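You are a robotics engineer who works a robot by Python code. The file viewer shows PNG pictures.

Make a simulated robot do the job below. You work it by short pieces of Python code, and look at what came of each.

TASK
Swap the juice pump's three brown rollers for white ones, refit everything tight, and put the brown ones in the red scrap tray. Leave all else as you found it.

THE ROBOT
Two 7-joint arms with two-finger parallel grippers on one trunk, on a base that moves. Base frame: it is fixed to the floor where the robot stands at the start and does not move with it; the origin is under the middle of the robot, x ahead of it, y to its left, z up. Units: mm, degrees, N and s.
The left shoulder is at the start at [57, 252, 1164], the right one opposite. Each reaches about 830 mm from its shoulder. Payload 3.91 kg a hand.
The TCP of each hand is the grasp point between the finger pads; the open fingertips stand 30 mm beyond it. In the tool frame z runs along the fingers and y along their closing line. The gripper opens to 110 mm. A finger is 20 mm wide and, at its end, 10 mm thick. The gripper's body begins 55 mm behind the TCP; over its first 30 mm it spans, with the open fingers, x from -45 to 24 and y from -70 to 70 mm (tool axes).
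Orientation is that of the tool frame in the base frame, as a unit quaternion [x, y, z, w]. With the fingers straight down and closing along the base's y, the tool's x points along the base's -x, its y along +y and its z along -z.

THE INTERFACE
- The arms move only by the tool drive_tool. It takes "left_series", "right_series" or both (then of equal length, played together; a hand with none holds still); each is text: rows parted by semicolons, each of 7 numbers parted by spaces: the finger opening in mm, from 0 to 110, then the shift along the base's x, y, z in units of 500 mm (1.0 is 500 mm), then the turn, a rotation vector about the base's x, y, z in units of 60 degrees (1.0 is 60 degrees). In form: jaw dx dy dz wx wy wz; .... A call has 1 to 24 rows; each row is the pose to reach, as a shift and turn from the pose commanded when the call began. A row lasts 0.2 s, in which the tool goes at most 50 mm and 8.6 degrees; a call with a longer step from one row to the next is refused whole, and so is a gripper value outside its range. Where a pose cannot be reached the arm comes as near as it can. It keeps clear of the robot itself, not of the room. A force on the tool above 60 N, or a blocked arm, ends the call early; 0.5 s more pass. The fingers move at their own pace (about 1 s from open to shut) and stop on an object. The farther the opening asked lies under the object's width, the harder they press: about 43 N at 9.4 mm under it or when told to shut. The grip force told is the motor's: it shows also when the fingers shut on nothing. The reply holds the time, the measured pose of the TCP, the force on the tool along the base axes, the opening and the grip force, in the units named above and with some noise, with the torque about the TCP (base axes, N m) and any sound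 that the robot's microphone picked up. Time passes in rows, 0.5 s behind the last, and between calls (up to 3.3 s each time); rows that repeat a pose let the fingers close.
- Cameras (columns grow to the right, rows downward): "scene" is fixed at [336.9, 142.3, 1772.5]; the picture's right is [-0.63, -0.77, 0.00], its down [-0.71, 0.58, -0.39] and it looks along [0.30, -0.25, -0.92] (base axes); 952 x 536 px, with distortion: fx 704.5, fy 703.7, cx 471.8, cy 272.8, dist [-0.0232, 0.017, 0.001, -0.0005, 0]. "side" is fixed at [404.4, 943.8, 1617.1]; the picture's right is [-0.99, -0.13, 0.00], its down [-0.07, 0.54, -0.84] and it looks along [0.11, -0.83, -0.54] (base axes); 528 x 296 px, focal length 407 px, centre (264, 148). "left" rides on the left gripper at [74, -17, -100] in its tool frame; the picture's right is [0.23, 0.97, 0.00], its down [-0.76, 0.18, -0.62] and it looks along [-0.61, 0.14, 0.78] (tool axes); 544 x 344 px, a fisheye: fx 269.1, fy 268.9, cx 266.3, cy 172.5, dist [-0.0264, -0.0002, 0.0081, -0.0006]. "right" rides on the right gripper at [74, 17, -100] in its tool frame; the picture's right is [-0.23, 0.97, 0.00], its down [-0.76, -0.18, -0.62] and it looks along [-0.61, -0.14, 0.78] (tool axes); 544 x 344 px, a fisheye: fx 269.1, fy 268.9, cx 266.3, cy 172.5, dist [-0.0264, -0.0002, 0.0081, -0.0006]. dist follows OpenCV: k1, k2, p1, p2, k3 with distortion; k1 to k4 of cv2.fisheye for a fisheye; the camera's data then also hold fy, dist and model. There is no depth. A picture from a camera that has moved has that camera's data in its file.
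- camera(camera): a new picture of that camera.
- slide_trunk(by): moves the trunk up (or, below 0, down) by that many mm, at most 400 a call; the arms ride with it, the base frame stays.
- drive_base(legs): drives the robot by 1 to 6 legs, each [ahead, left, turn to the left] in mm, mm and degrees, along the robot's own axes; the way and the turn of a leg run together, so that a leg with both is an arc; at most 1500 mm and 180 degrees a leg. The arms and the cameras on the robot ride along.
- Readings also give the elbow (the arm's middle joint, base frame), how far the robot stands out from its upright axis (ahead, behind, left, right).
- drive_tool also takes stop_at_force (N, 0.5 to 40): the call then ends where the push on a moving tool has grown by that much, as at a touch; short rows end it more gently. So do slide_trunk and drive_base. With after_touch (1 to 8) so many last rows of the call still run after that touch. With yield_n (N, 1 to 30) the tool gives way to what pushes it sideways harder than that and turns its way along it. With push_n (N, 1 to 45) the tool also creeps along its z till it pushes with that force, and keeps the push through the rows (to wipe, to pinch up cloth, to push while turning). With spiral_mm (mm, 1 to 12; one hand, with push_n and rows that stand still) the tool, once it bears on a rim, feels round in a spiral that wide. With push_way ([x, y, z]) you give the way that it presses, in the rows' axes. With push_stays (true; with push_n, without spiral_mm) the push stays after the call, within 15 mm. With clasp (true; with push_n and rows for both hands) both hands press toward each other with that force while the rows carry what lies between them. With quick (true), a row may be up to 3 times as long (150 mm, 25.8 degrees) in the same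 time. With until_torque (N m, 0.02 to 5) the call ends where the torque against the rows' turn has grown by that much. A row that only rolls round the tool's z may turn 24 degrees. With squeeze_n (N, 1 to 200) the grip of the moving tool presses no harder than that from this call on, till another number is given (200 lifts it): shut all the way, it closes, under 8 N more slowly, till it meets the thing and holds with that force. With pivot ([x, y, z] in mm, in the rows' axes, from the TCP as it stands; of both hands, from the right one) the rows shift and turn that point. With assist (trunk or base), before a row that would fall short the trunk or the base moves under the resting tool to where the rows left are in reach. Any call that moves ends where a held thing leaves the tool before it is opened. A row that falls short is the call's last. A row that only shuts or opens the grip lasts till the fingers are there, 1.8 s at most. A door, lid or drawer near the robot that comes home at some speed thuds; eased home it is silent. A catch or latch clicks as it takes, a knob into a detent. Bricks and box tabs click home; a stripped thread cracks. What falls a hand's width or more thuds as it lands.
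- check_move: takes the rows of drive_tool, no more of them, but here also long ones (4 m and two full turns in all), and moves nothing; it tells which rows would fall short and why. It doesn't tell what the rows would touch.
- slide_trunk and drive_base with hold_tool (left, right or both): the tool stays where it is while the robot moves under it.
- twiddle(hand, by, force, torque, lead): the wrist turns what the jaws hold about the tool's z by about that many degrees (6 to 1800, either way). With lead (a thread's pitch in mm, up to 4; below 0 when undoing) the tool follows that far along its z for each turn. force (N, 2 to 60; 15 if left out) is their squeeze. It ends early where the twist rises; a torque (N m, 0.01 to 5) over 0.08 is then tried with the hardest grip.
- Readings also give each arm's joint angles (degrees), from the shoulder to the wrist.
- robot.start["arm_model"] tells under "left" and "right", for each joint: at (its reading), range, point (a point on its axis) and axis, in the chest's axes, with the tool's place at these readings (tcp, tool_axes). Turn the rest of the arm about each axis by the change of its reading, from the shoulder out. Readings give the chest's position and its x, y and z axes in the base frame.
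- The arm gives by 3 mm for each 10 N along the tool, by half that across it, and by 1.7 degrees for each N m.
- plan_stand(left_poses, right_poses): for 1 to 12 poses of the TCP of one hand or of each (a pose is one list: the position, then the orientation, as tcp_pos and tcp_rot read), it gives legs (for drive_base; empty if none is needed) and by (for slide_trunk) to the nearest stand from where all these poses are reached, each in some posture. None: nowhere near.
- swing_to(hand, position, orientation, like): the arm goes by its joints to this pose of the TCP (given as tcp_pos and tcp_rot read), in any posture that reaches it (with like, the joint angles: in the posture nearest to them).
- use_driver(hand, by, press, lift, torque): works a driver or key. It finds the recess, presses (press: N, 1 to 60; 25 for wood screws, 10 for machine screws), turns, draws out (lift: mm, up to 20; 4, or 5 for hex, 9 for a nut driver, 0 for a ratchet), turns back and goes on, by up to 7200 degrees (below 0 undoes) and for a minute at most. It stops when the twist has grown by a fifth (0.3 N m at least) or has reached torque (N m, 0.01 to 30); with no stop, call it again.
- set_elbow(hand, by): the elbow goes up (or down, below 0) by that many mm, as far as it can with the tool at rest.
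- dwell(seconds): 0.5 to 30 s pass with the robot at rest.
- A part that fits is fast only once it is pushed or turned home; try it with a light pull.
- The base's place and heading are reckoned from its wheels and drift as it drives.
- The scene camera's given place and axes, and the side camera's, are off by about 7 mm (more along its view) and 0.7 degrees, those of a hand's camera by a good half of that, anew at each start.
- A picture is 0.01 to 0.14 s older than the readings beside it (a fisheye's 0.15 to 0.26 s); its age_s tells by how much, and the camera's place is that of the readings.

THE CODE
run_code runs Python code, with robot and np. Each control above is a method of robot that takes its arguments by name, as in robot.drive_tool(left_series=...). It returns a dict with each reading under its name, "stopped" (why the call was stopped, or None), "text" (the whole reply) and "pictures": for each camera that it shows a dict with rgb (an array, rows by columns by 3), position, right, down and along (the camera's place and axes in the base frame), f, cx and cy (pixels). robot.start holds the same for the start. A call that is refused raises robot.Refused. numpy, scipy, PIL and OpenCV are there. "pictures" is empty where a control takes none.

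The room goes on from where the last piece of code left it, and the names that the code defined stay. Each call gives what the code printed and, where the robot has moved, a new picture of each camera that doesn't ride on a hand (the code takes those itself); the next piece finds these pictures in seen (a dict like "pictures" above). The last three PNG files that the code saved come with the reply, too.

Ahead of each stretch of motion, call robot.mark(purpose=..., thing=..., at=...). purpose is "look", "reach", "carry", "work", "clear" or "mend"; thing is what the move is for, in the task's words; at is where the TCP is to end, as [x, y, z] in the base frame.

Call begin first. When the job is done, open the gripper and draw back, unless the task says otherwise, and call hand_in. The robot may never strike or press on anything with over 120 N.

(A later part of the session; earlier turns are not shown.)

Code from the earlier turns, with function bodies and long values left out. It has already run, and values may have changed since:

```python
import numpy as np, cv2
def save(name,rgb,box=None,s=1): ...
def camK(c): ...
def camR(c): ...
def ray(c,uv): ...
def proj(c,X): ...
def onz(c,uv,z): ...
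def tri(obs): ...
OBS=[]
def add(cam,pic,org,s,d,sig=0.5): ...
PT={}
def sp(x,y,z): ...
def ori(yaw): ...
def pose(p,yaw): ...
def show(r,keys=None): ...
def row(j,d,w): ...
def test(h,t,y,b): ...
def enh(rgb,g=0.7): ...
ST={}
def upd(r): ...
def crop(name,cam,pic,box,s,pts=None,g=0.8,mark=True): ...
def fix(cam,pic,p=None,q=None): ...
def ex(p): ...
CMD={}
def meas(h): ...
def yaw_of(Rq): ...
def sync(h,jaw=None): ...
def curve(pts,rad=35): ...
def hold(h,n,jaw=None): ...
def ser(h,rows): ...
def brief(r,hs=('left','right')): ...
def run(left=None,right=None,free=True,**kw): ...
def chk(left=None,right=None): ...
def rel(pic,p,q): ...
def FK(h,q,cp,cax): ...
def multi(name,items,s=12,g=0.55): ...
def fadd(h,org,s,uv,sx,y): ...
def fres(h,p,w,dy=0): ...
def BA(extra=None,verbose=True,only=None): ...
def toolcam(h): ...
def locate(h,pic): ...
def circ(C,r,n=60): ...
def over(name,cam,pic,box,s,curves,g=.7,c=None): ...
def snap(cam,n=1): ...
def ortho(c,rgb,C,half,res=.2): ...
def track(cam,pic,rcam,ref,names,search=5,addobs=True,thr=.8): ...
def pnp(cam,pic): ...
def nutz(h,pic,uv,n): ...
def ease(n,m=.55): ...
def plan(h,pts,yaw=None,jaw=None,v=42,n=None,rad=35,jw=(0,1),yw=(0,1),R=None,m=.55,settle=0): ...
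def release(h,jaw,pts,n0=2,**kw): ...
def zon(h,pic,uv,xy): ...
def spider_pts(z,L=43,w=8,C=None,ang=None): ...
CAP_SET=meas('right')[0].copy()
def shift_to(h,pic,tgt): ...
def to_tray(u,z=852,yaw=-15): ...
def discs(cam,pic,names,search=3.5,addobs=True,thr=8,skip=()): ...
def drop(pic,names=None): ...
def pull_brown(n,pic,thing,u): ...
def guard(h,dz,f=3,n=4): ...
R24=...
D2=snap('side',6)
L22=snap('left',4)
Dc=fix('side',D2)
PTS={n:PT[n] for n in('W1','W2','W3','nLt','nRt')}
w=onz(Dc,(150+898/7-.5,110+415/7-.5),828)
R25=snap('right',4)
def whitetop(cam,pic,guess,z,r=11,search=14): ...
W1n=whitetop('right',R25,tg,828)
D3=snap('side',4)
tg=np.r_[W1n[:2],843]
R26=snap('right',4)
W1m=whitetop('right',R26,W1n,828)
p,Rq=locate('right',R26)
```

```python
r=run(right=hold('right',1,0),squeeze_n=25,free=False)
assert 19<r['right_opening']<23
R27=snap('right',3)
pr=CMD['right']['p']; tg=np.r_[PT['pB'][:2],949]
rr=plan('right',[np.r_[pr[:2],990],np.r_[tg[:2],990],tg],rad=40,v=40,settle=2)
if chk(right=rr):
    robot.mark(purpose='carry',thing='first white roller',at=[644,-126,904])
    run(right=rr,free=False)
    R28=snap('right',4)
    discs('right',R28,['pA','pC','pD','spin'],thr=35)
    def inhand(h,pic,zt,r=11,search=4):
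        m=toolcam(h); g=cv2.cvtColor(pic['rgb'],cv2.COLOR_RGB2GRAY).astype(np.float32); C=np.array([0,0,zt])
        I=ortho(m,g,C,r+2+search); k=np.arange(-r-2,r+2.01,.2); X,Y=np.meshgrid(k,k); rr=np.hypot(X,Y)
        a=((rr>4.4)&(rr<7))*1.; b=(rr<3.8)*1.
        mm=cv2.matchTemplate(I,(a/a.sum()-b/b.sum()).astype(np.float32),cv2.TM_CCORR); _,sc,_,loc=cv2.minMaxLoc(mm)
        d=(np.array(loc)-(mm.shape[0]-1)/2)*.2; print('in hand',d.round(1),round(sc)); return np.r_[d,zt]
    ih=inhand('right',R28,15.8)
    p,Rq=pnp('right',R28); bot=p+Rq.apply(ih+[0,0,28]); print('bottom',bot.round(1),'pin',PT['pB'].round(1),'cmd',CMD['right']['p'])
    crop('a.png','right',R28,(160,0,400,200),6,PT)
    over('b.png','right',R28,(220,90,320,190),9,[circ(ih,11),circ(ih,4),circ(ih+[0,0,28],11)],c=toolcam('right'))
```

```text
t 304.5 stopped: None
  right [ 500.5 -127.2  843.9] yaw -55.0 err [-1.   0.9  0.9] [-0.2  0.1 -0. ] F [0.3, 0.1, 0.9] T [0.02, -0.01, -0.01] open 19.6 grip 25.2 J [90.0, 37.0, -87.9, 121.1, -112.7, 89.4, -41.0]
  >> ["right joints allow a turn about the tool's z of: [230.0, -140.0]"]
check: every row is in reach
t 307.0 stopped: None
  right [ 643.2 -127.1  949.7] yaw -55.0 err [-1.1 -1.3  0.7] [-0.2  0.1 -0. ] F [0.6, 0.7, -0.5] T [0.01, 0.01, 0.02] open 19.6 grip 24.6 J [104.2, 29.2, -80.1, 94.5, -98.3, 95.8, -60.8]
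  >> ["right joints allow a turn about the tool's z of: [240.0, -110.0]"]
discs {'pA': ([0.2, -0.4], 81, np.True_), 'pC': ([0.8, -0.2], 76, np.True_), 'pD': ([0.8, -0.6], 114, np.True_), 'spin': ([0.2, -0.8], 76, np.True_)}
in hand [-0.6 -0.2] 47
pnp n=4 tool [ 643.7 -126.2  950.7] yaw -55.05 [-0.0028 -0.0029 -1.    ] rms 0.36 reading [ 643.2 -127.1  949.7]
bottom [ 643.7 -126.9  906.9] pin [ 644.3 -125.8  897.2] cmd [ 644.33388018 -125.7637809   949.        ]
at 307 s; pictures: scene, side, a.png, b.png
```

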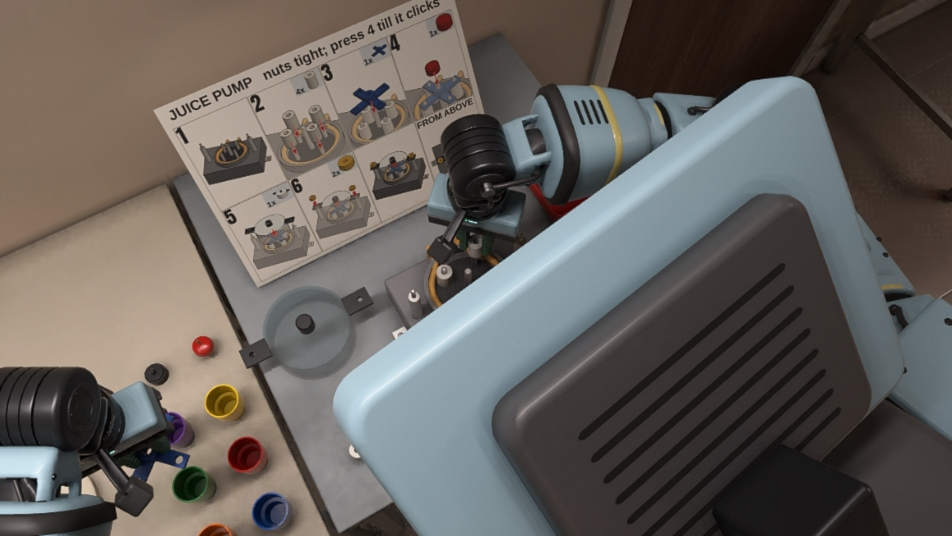

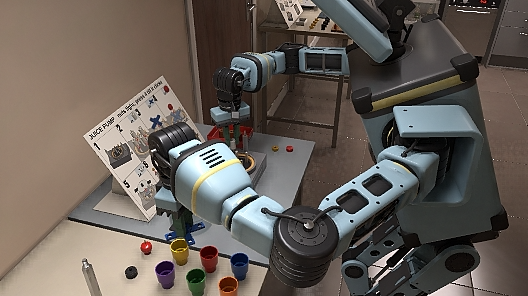

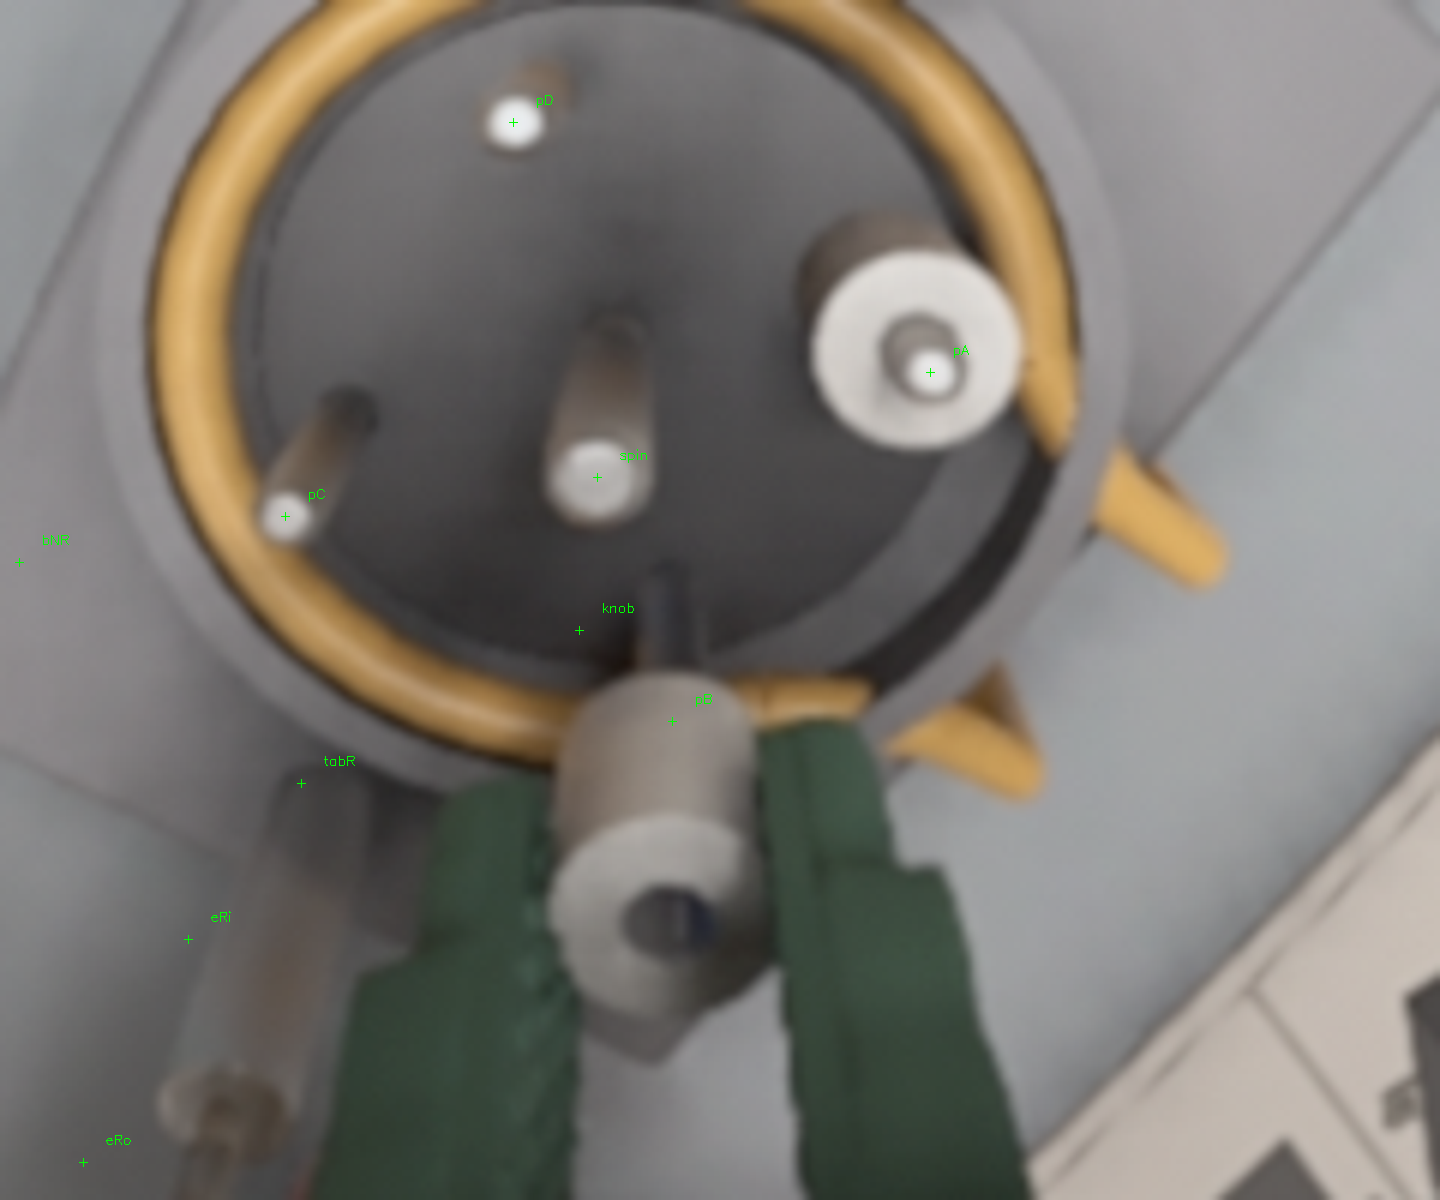

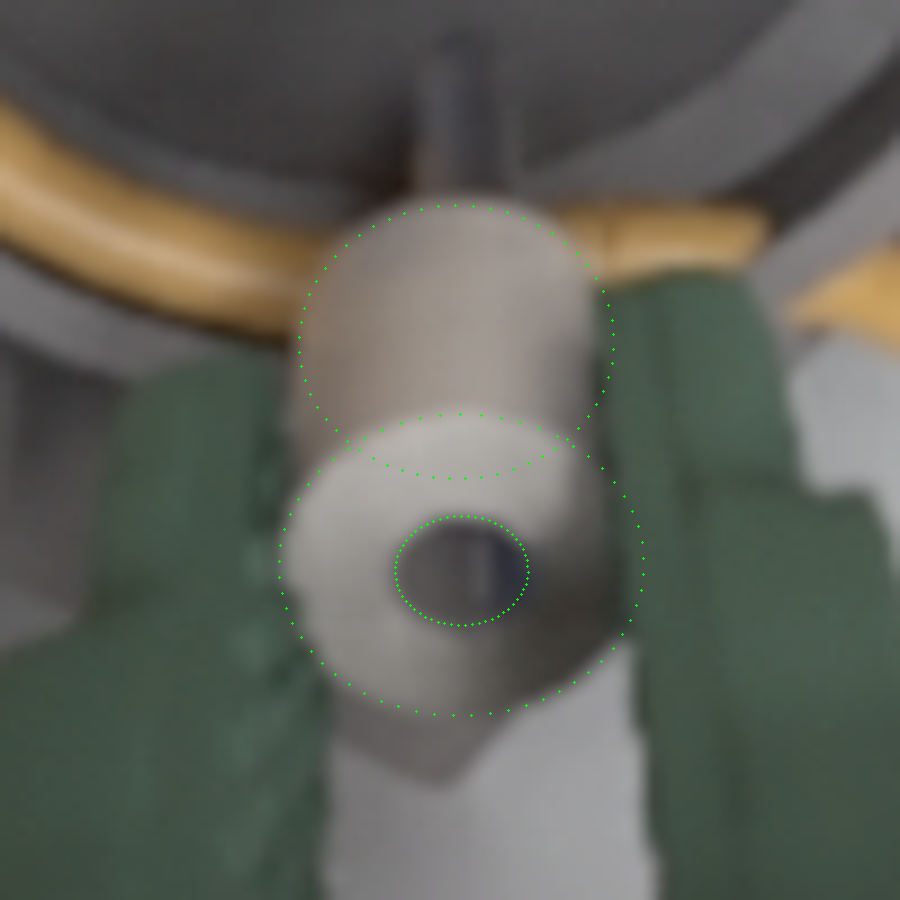

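```python
def insert(h,dxy,ztarget,f=6,step=5):
    c=dict(CMD[h]); p0=c['p'].copy(); xy=p0[:2]+np.array(dxy); n=int(np.ceil((p0[2]-ztarget)/step))
    rows=[(c['jaw'],np.r_[xy,z],c['R']) for z in np.linspace(p0[2],ztarget,n+1)[1:]]
    r=run(**{h:rows},stop_at_force=f,free=False)
    if r['stopped']: CMD[h]['p']=np.r_[xy,meas(h)[0][2]]; CMD[h]['R']=c['R']
    return r
robot.mark(purpose='carry',thing='first white roller',at=[644,-126,903])
r=insert('right',[.7,.1],899)
R29=snap('right',3)
discs('right',R29,['pA','pC','pD','spin'],thr=35); pnp('right',R29)
crop('a.png','right',R29,(160,0,400,200),6,PT);
```

```text
t 309.7 stopped: stopped in row 10 (right hand): the force on the tool changed by as much as was asked; the commanded pose now lies on the row's line, as far along as the tool got
  right [ 644.1 -125.3  904.2] yaw -55.0 err [-0.9  0.4  5.2] [-0.2  0.1 -0. ] F [-0.1, -1.0, 0.6] T [-0.01, -0.01, 0.02] open 19.6 grip 25.0 J [100.3, 28.7, -82.3, 93.1, -102.1, 91.7, -61.6]
  >> ["right joints allow a turn about the tool's z of: [240.0, -110.0]", "stopped in row 10 (right hand): the force on the tool changed by as much as was asked; the commanded pose now lies on the row's line, as far along as the tool got"]
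discs {'pA': ([-0.8, -0.4], 76, np.True_), 'pC': ([-0.2, 0.0], 74, np.True_), 'pD': ([0.0, -0.4], 117, np.True_), 'spin': ([-0.8, -0.6], 57, np.True_)}
pnp n=4 tool [ 644.4 -124.6  904.3] yaw -55.10 [-0.0022 -0.0025 -1.    ] rms 0.5 reading [ 644.1 -125.3  904.2]
at 310 s; pictures: scene, side, a.png
```

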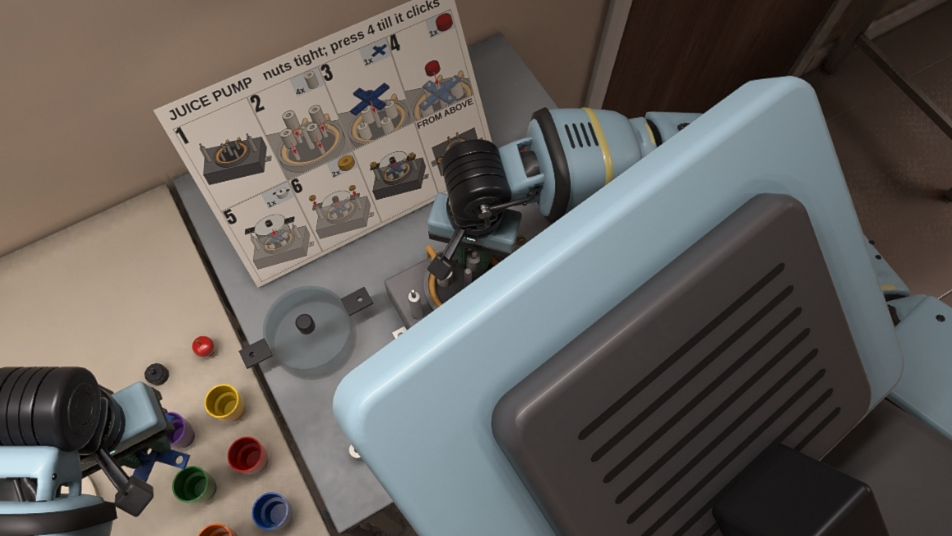

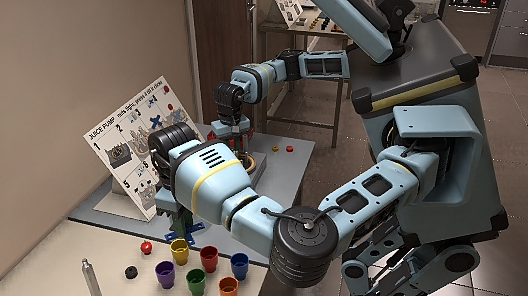

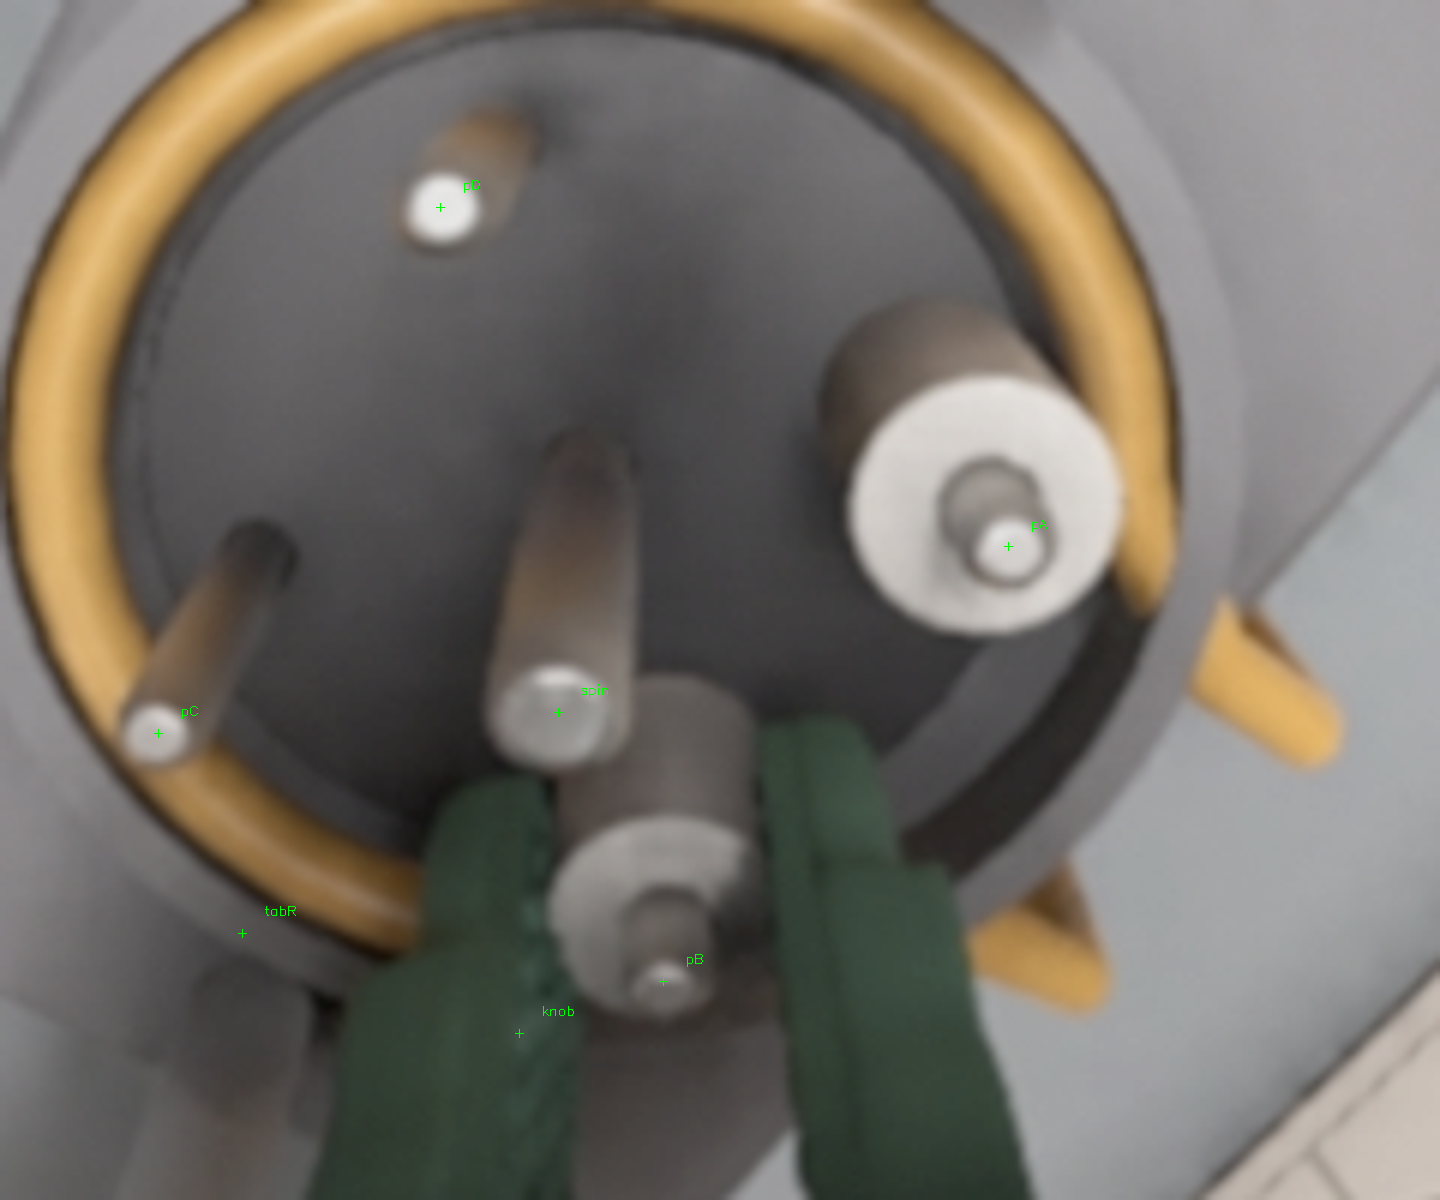

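```python
pr=CMD['right']['p']
rr=release('right',32,[np.r_[pr[:2],985],np.r_[PT['W2'][:2],990],np.r_[PT['W2'][:2],876]],rad=35,v=44,settle=2,jaw=None) if False else None
j=CMD['right']['jaw']; rr=hold('right',2,31); CMD['right']['jaw']=31
rr+=plan('right',[np.r_[pr[:2],990],np.r_[PT['W2'][:2],990],np.r_[PT['W2'][:2],876]],jaw=38,jw=(.3,.8),rad=35,v=44,settle=2); CMD['right']['jaw']=j
if chk(right=rr):
    robot.mark(purpose='reach',thing='second white roller',at=[535,39,843])
    run(right=rr,free=False)
    R30=snap('right',4)
    Wn=whitetop('right',R30,PT['W2'],828); p,Rq=locate('right',R30); print(p,Wn-p,CMD['right']['p'])
    over('a.png','right',R30,(0,0,544,344),3,[circ(Wn,11),circ(Wn-[0,0,28],11),circ(PT['W3'],11),circ(PT['nLt'],12)]);
```

```text
check: every row is in reach
t 313.1 stopped: None
  right [535.2  39.5 875.2] yaw -55.2 err [ 0.1  0.1 -0.8] [ 0.2  0.3 -0.2] F [-0.5, -0.5, 1.3] T [0.0, 0.0, 0.0] open 37.5 grip 0.1 J [97.6, 7.8, -88.5, 97.3, -106.1, 91.1, -35.9]
  >> ["right joints allow a turn about the tool's z of: [220.0, -130.0]"]
white [534.1  39.8] score 64
[535.29546866  39.38617247 875.24199094] [ -1.18486698   0.40212531 -47.24199094] [535.11060168  39.38829779 876.        ]
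at 313 s; pictures: scene, side, a.png
```

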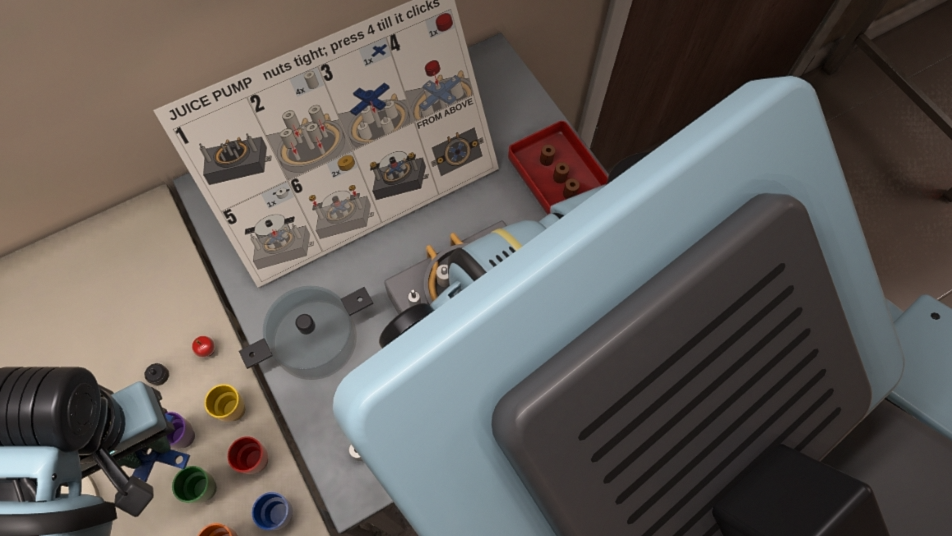

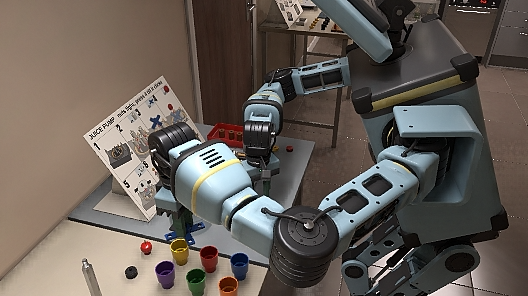

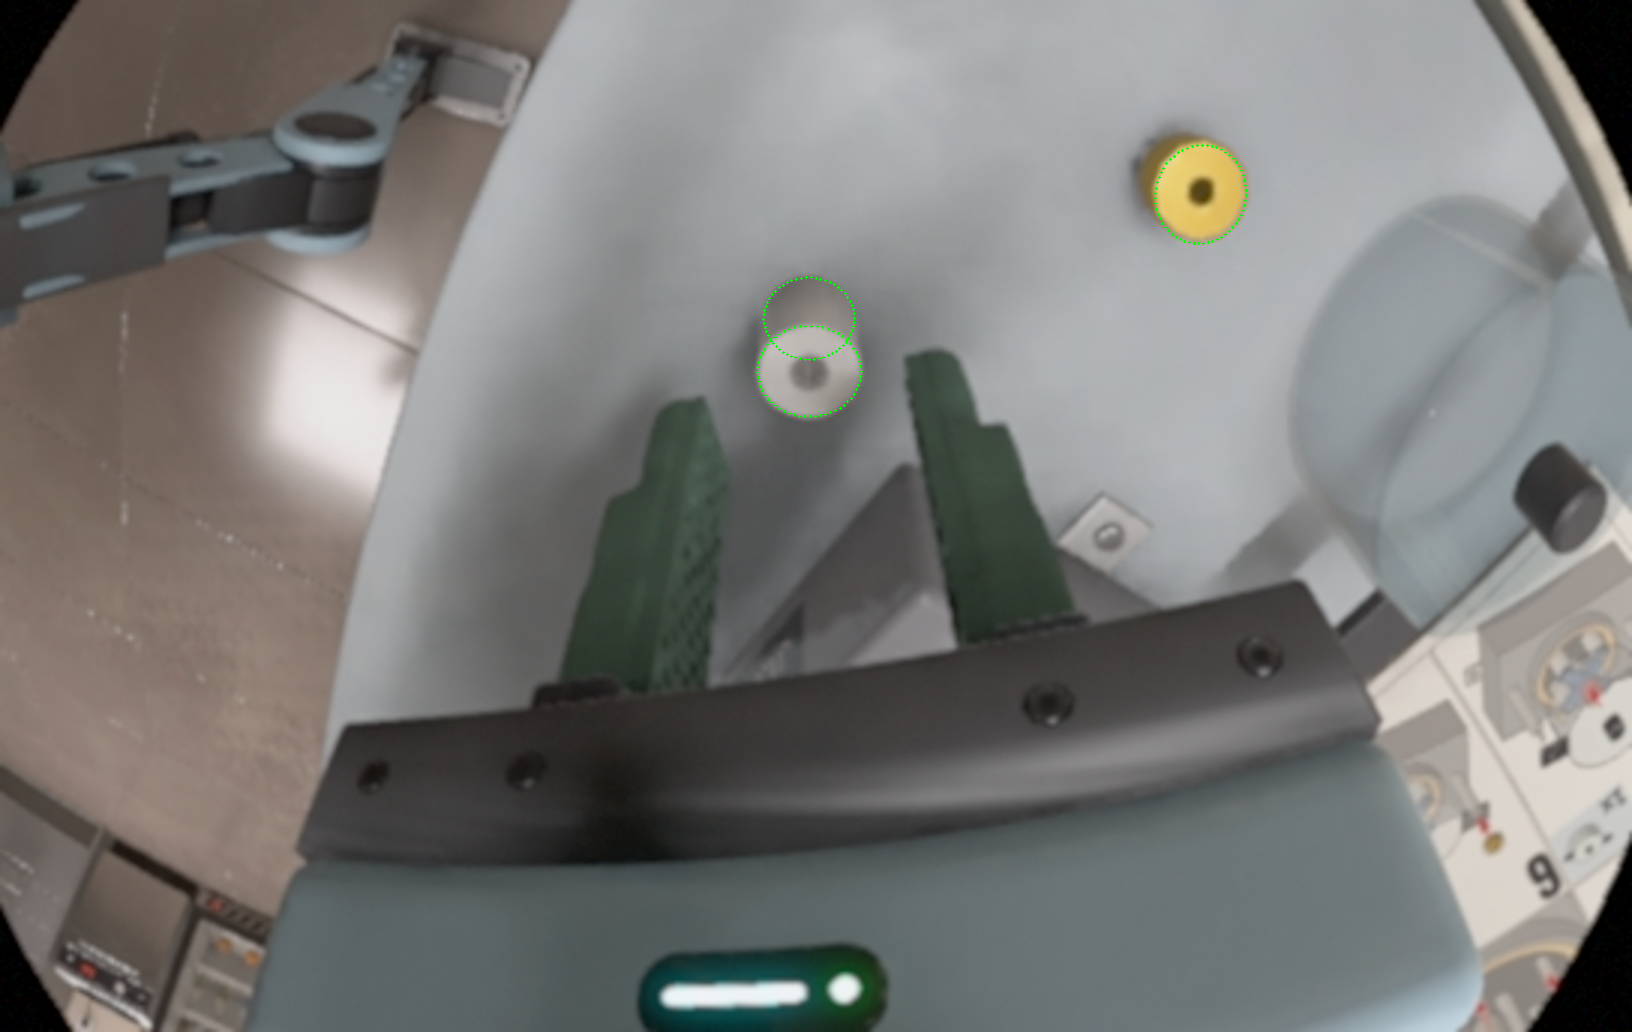

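```python
def pick_white(Wn,thing):
    tg=np.r_[Wn[:2],843.3]
    robot.mark(purpose='reach',thing=thing,at=tg.round().tolist())
    run(right=plan('right',[np.r_[tg[:2],864],tg],jaw=32,n=4,rad=6),free=False)
    a=snap('right',3); Wm=whitetop('right',a,Wn,828); p,Rq=locate('right',a); o=Rq.inv().apply(Wm-p); print('tool frame',o.round(1))
    assert np.abs(o[:2]).max()<6
    r=run(right=hold('right',1,0),squeeze_n=25,free=False)
    assert 19<r['right_opening']<23
    return meas('right')[0][2]-828
def hover_pin(n,yaw,thing,zt,names):
    pr=CMD['right']['p']; tg=np.r_[PT[n][:2],949]
    rr=plan('right',[np.r_[pr[:2],990],np.r_[tg[:2],990],tg],yaw=yaw,yw=(.15,.85),rad=40,v=40,settle=2)
    assert chk(right=rr)
    robot.mark(purpose='carry',thing=thing,at=[round(tg[0]),round(tg[1]),904])
    run(right=rr,free=False)
    pic=snap('right',4); discs('right',pic,names,thr=35); ih=inhand('right',pic,zt)
    if any(o[1] is pic for o in OBS): pnp('right',pic)
    p,Rq=locate('right',pic); bot=p+Rq.apply(ih+[0,0,28]); print('bottom',bot.round(1),'pin',PT[n].round(1),'cmd',CMD['right']['p'])
    crop('a.png','right',pic,(140,0,420,220),5,PT,g=.7)
    over('b.png','right',pic,(220,90,320,190),9,[circ(ih,11),circ(ih,4),circ(ih+[0,0,28],11)],c=toolcam('right'))
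    return pic,ih
zt=pick_white(Wn+[.5,-.2,0],'second white roller'); print(zt)
R31,ih=hover_pin('pC',-100,'second white roller',15.5,['pA','pB','pD','spin'])
```

```text
t 314.8 stopped: None
  right [533.7  39.9 842.7] yaw -55.2 err [-0.9  0.3 -0.6] [ 0.1  0.4 -0.2] F [-0.2, 0.0, -0.7] T [0.04, 0.0, 0.03] open 37.5 grip 0.1 J [95.1, 7.5, -90.9, 95.4, -108.9, 88.4, -36.6]
  >> ["right joints allow a turn about the tool's z of: [220.0, -140.0]"]
white [533.8  39.6] score 45
tool frame [-0.1  0.2 14.9]
t 315.8 stopped: None
  right [533.7  39.9 842.7] yaw -55.0 err [-0.9  0.3 -0.6] [ 0.1  0.5 -0. ] F [-1.0, 0.7, -0.5] T [0.03, -0.02, 0.04] open 21.0 grip 23.8 J [95.0, 7.5, -90.9, 95.4, -108.9, 88.4, -36.6]
  >> ["right joints allow a turn about the tool's z of: [220.0, -140.0]"]
14.700000000000045
check: every row is in reach
t 318.5 stopped: None
  right [ 597.8 -116.4  947.9] yaw -100.0 err [ 0.5  1.4 -1.1] [0.2 0.1 0. ] F [-0.4, 1.2, 0.6] T [0.0, 0.01, 0.0] open 21.0 grip 23.3 J [103.8, 31.2, -81.2, 105.0, -97.5, 95.3, -7.4]
  >> ["right joints allow a turn about the tool's z of: [180.0, -160.0]"]
discs {'pA': ([-1.4, 0.0], 84, np.True_), 'pB': ([-1.2, 0.2], 42, np.True_), 'pD': ([-1.0, -0.2], 114, np.True_), 'spin': ([-0.2, 0.0], 48, np.True_)}
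in hand [-0.8 -0.4] 66
pnp n=4 tool [ 598.4 -115.6  949. ] yaw -99.98 [-0.0045  0.0048 -1.    ] rms 0.51 reading [ 597.8 -116.4  947.9]
bottom [ 597.7 -116.1  905.5] pin [ 597.3 -117.8  897.2] cmd [ 597.31828466 -117.77747139  949.        ]
at 319 s; pictures: scene, side, a.png, b.png
```

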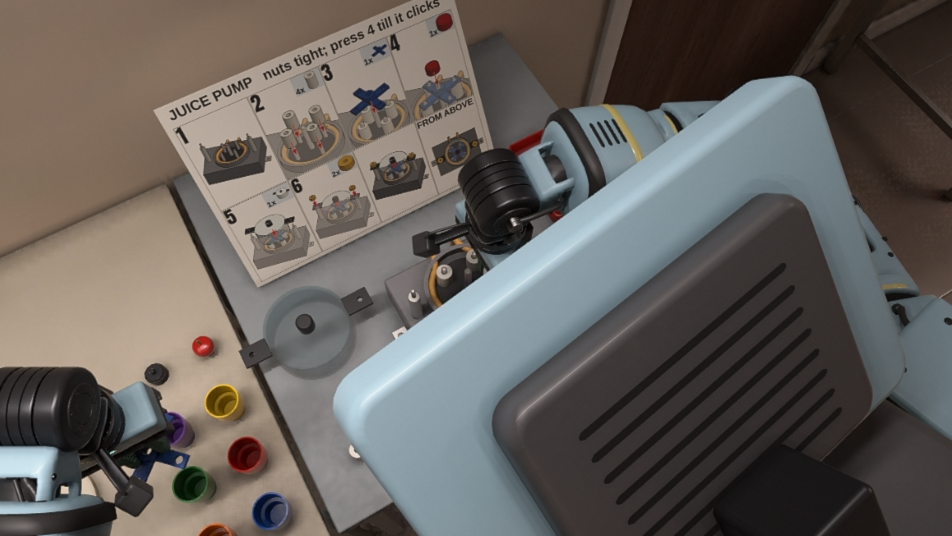

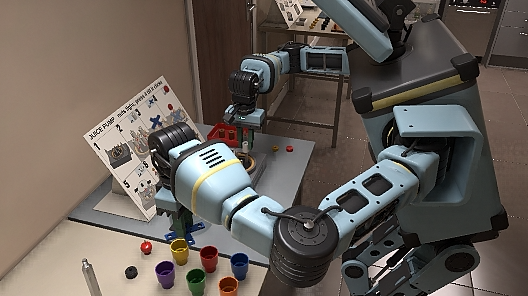

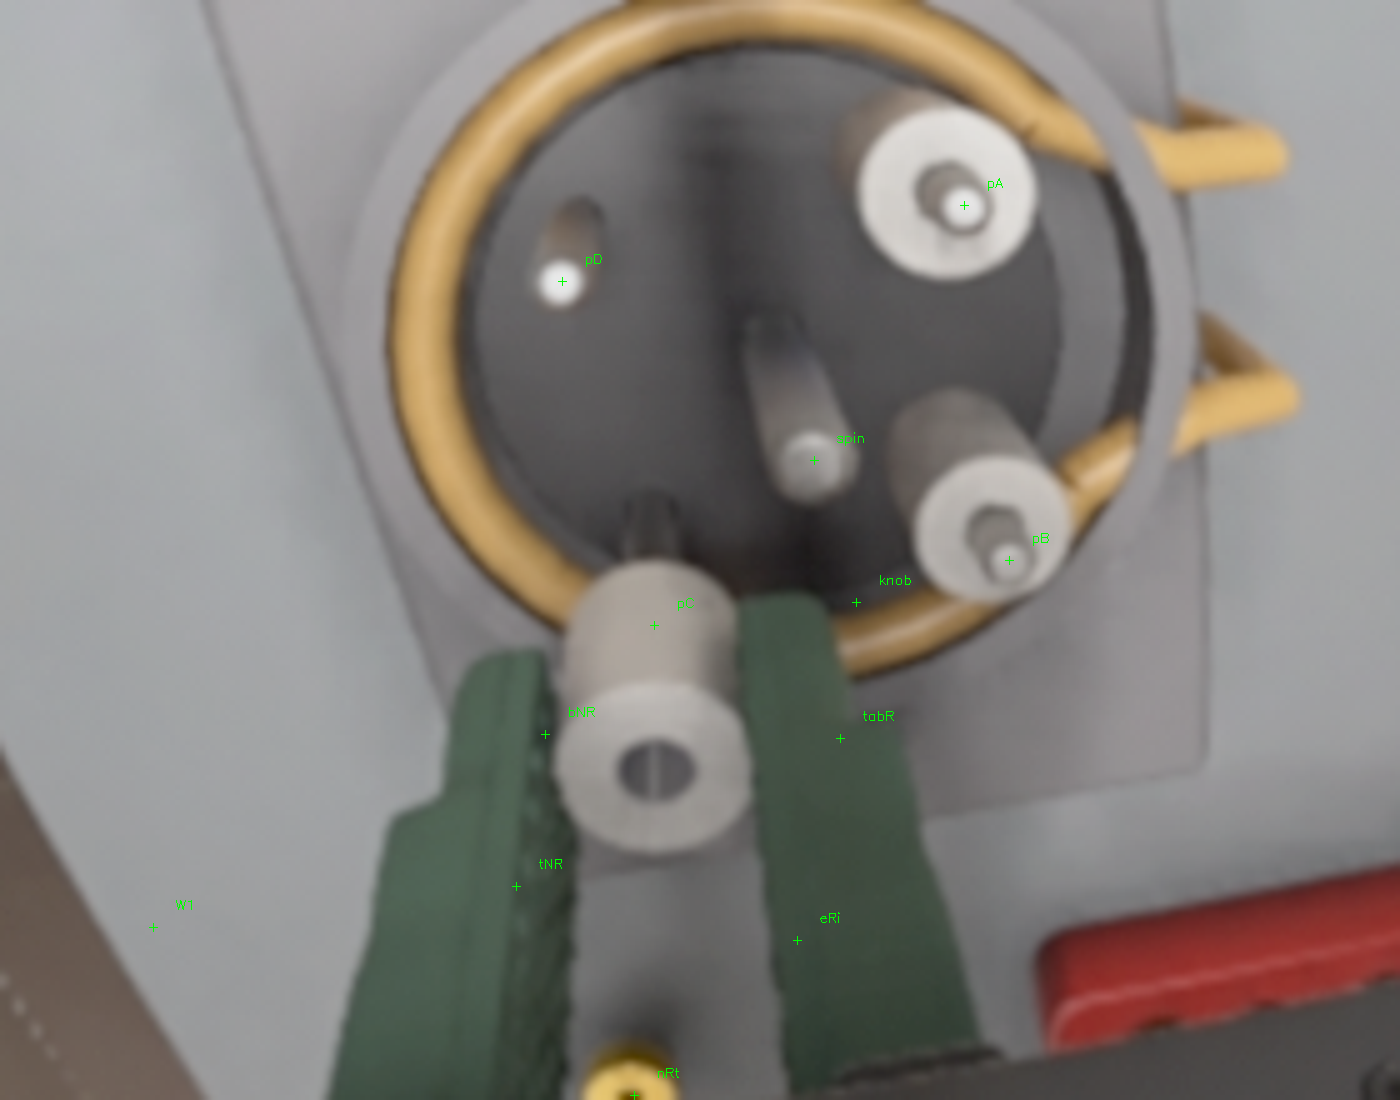

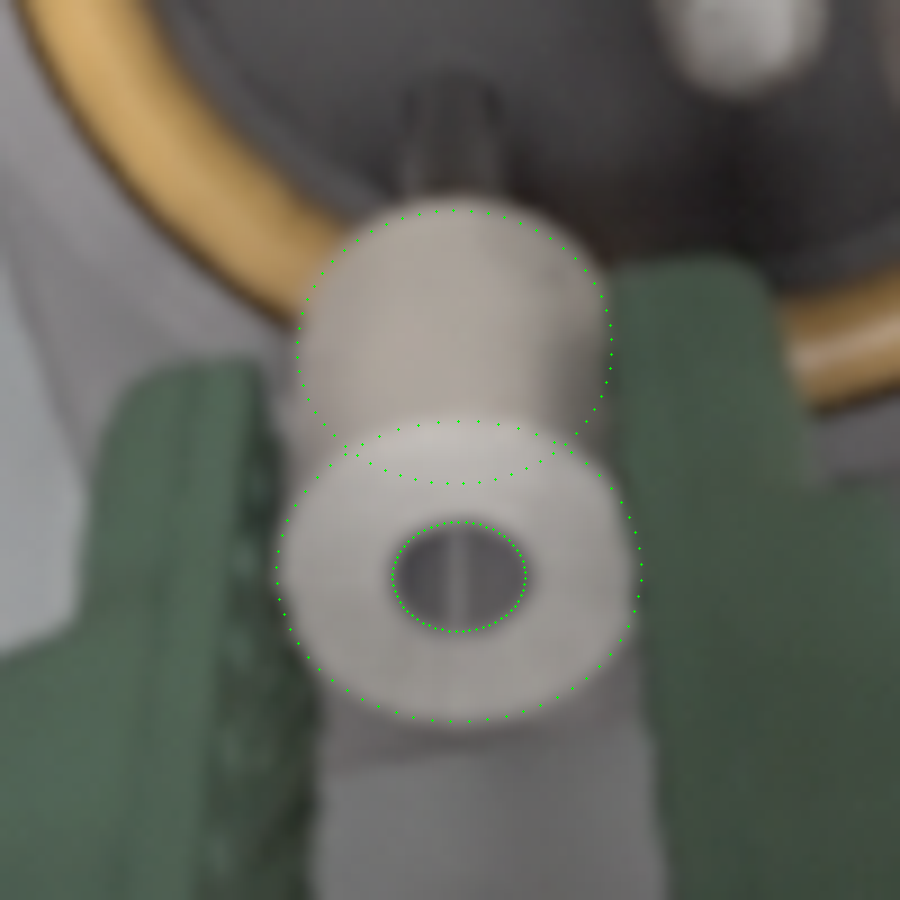

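```python
robot.mark(purpose='carry',thing='second white roller',at=[597,-118,903])
r=insert('right',[-.1,-1.2],898)
R32=snap('right',3)
discs('right',R32,['pA','pB','pD'],thr=35); pnp('right',R32)
crop('a.png','right',R32,(160,0,420,220),5,PT);
```

```text
t 321.5 stopped: stopped in row 11 (right hand): the force on the tool changed by as much as was asked; the commanded pose now lies on the row's line, as far along as the tool got
  right [ 597.5 -118.6  903.1] yaw -100.0 err [0.3 0.4 5.1] [0.3 0.1 0. ] F [-0.1, 4.0, 0.5] T [0.09, -0.01, 0.04] open 21.0 grip 23.6 J [99.6, 31.6, -83.6, 104.2, -102.0, 91.4, -8.5]
  >> ["right joints allow a turn about the tool's z of: [190.0, -160.0]", "stopped in row 11 (right hand): the force on the tool changed by as much as was asked; the commanded pose now lies on the row's line, as far along as the tool got"]
discs {'pA': ([-0.4, 0.0], 80, np.True_), 'pB': ([-0.2, 0.6], 27, False), 'pD': ([-0.4, -0.2], 115, np.True_)}
pnp n=2 tool [ 597.9 -117.5  903.5] yaw -99.95 [-0.004   0.0071 -1.    ] rms 0.15 reading [ 597.5 -118.6  903.1]
at 321 s; pictures: scene, side, a.png
```

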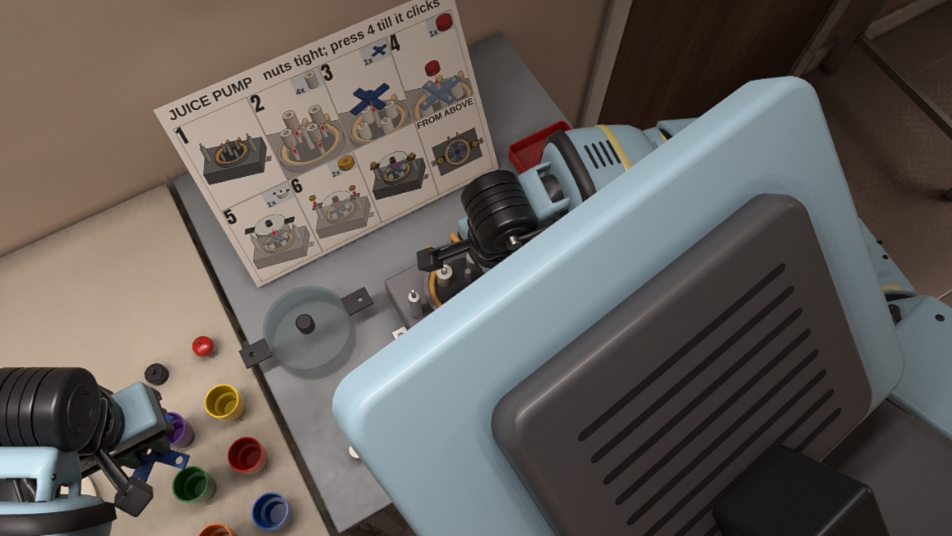

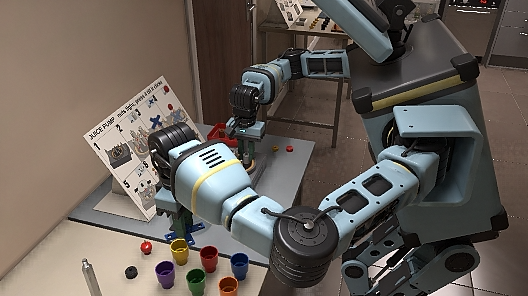

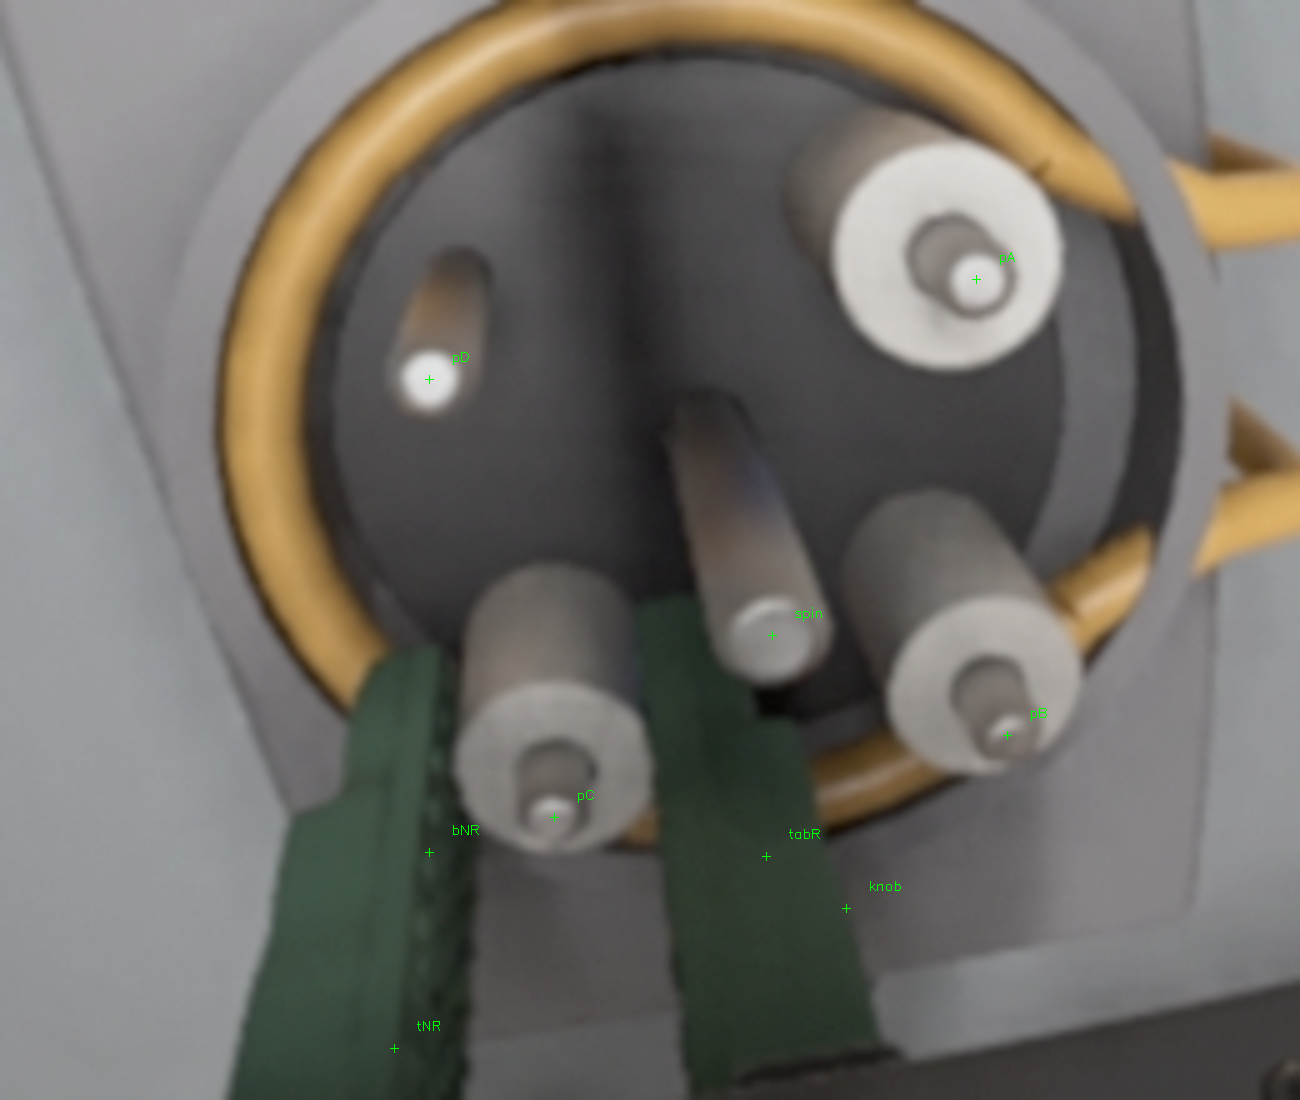

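```python
pr=CMD['right']['p']
j=CMD['right']['jaw']; rr=hold('right',2,31); CMD['right']['jaw']=31
rr+=plan('right',[np.r_[pr[:2],995],np.r_[PT['W3'][:2],990],np.r_[PT['W3'][:2],876]],yaw=-50,yw=(.18,.85),jaw=38,jw=(.2,.3),rad=35,v=44,settle=2); CMD['right']['jaw']=j
if chk(right=rr):
    robot.mark(purpose='reach',thing='third white roller',at=[547,157,843])
    run(right=rr,free=False); print(ST['right_elbow'])
    R33=snap('right',4)
    Wn=whitetop('right',R33,PT['W3'],828); p,Rq=locate('right',R33); print(p,Wn-p,CMD['right']['p'])
    over('a.png','right',R33,(0,0,544,344),3,[circ(Wn,11),circ(Wn-[0,0,28],11),circ(PT['nLt'],12)]);
```

```text
check: every row is in reach
t 325.4 stopped: None
  right [548.9 157.4 878.7] yaw -50.0 err [1.6 0.8 2.7] [-0.1  0.3  0. ] F [-0.7, 0.3, -0.5] T [-0.01, 0.03, 0.0] open 38.6 grip 0.1 J [101.1, -13.9, -91.7, 70.0, -102.2, 87.2, -45.6]
  >> ["right joints allow a turn about the tool's z of: [220.0, -120.0]"]
[491.9, -145.5, 1089.2]
white [547.5 156.2] score 45
[549.18584978 157.55856608 877.94786832] [ -1.64152495  -1.36784073 -49.94786832] [547.34432483 156.59072535 876.        ]
at 325 s; pictures: scene, side, a.png
```

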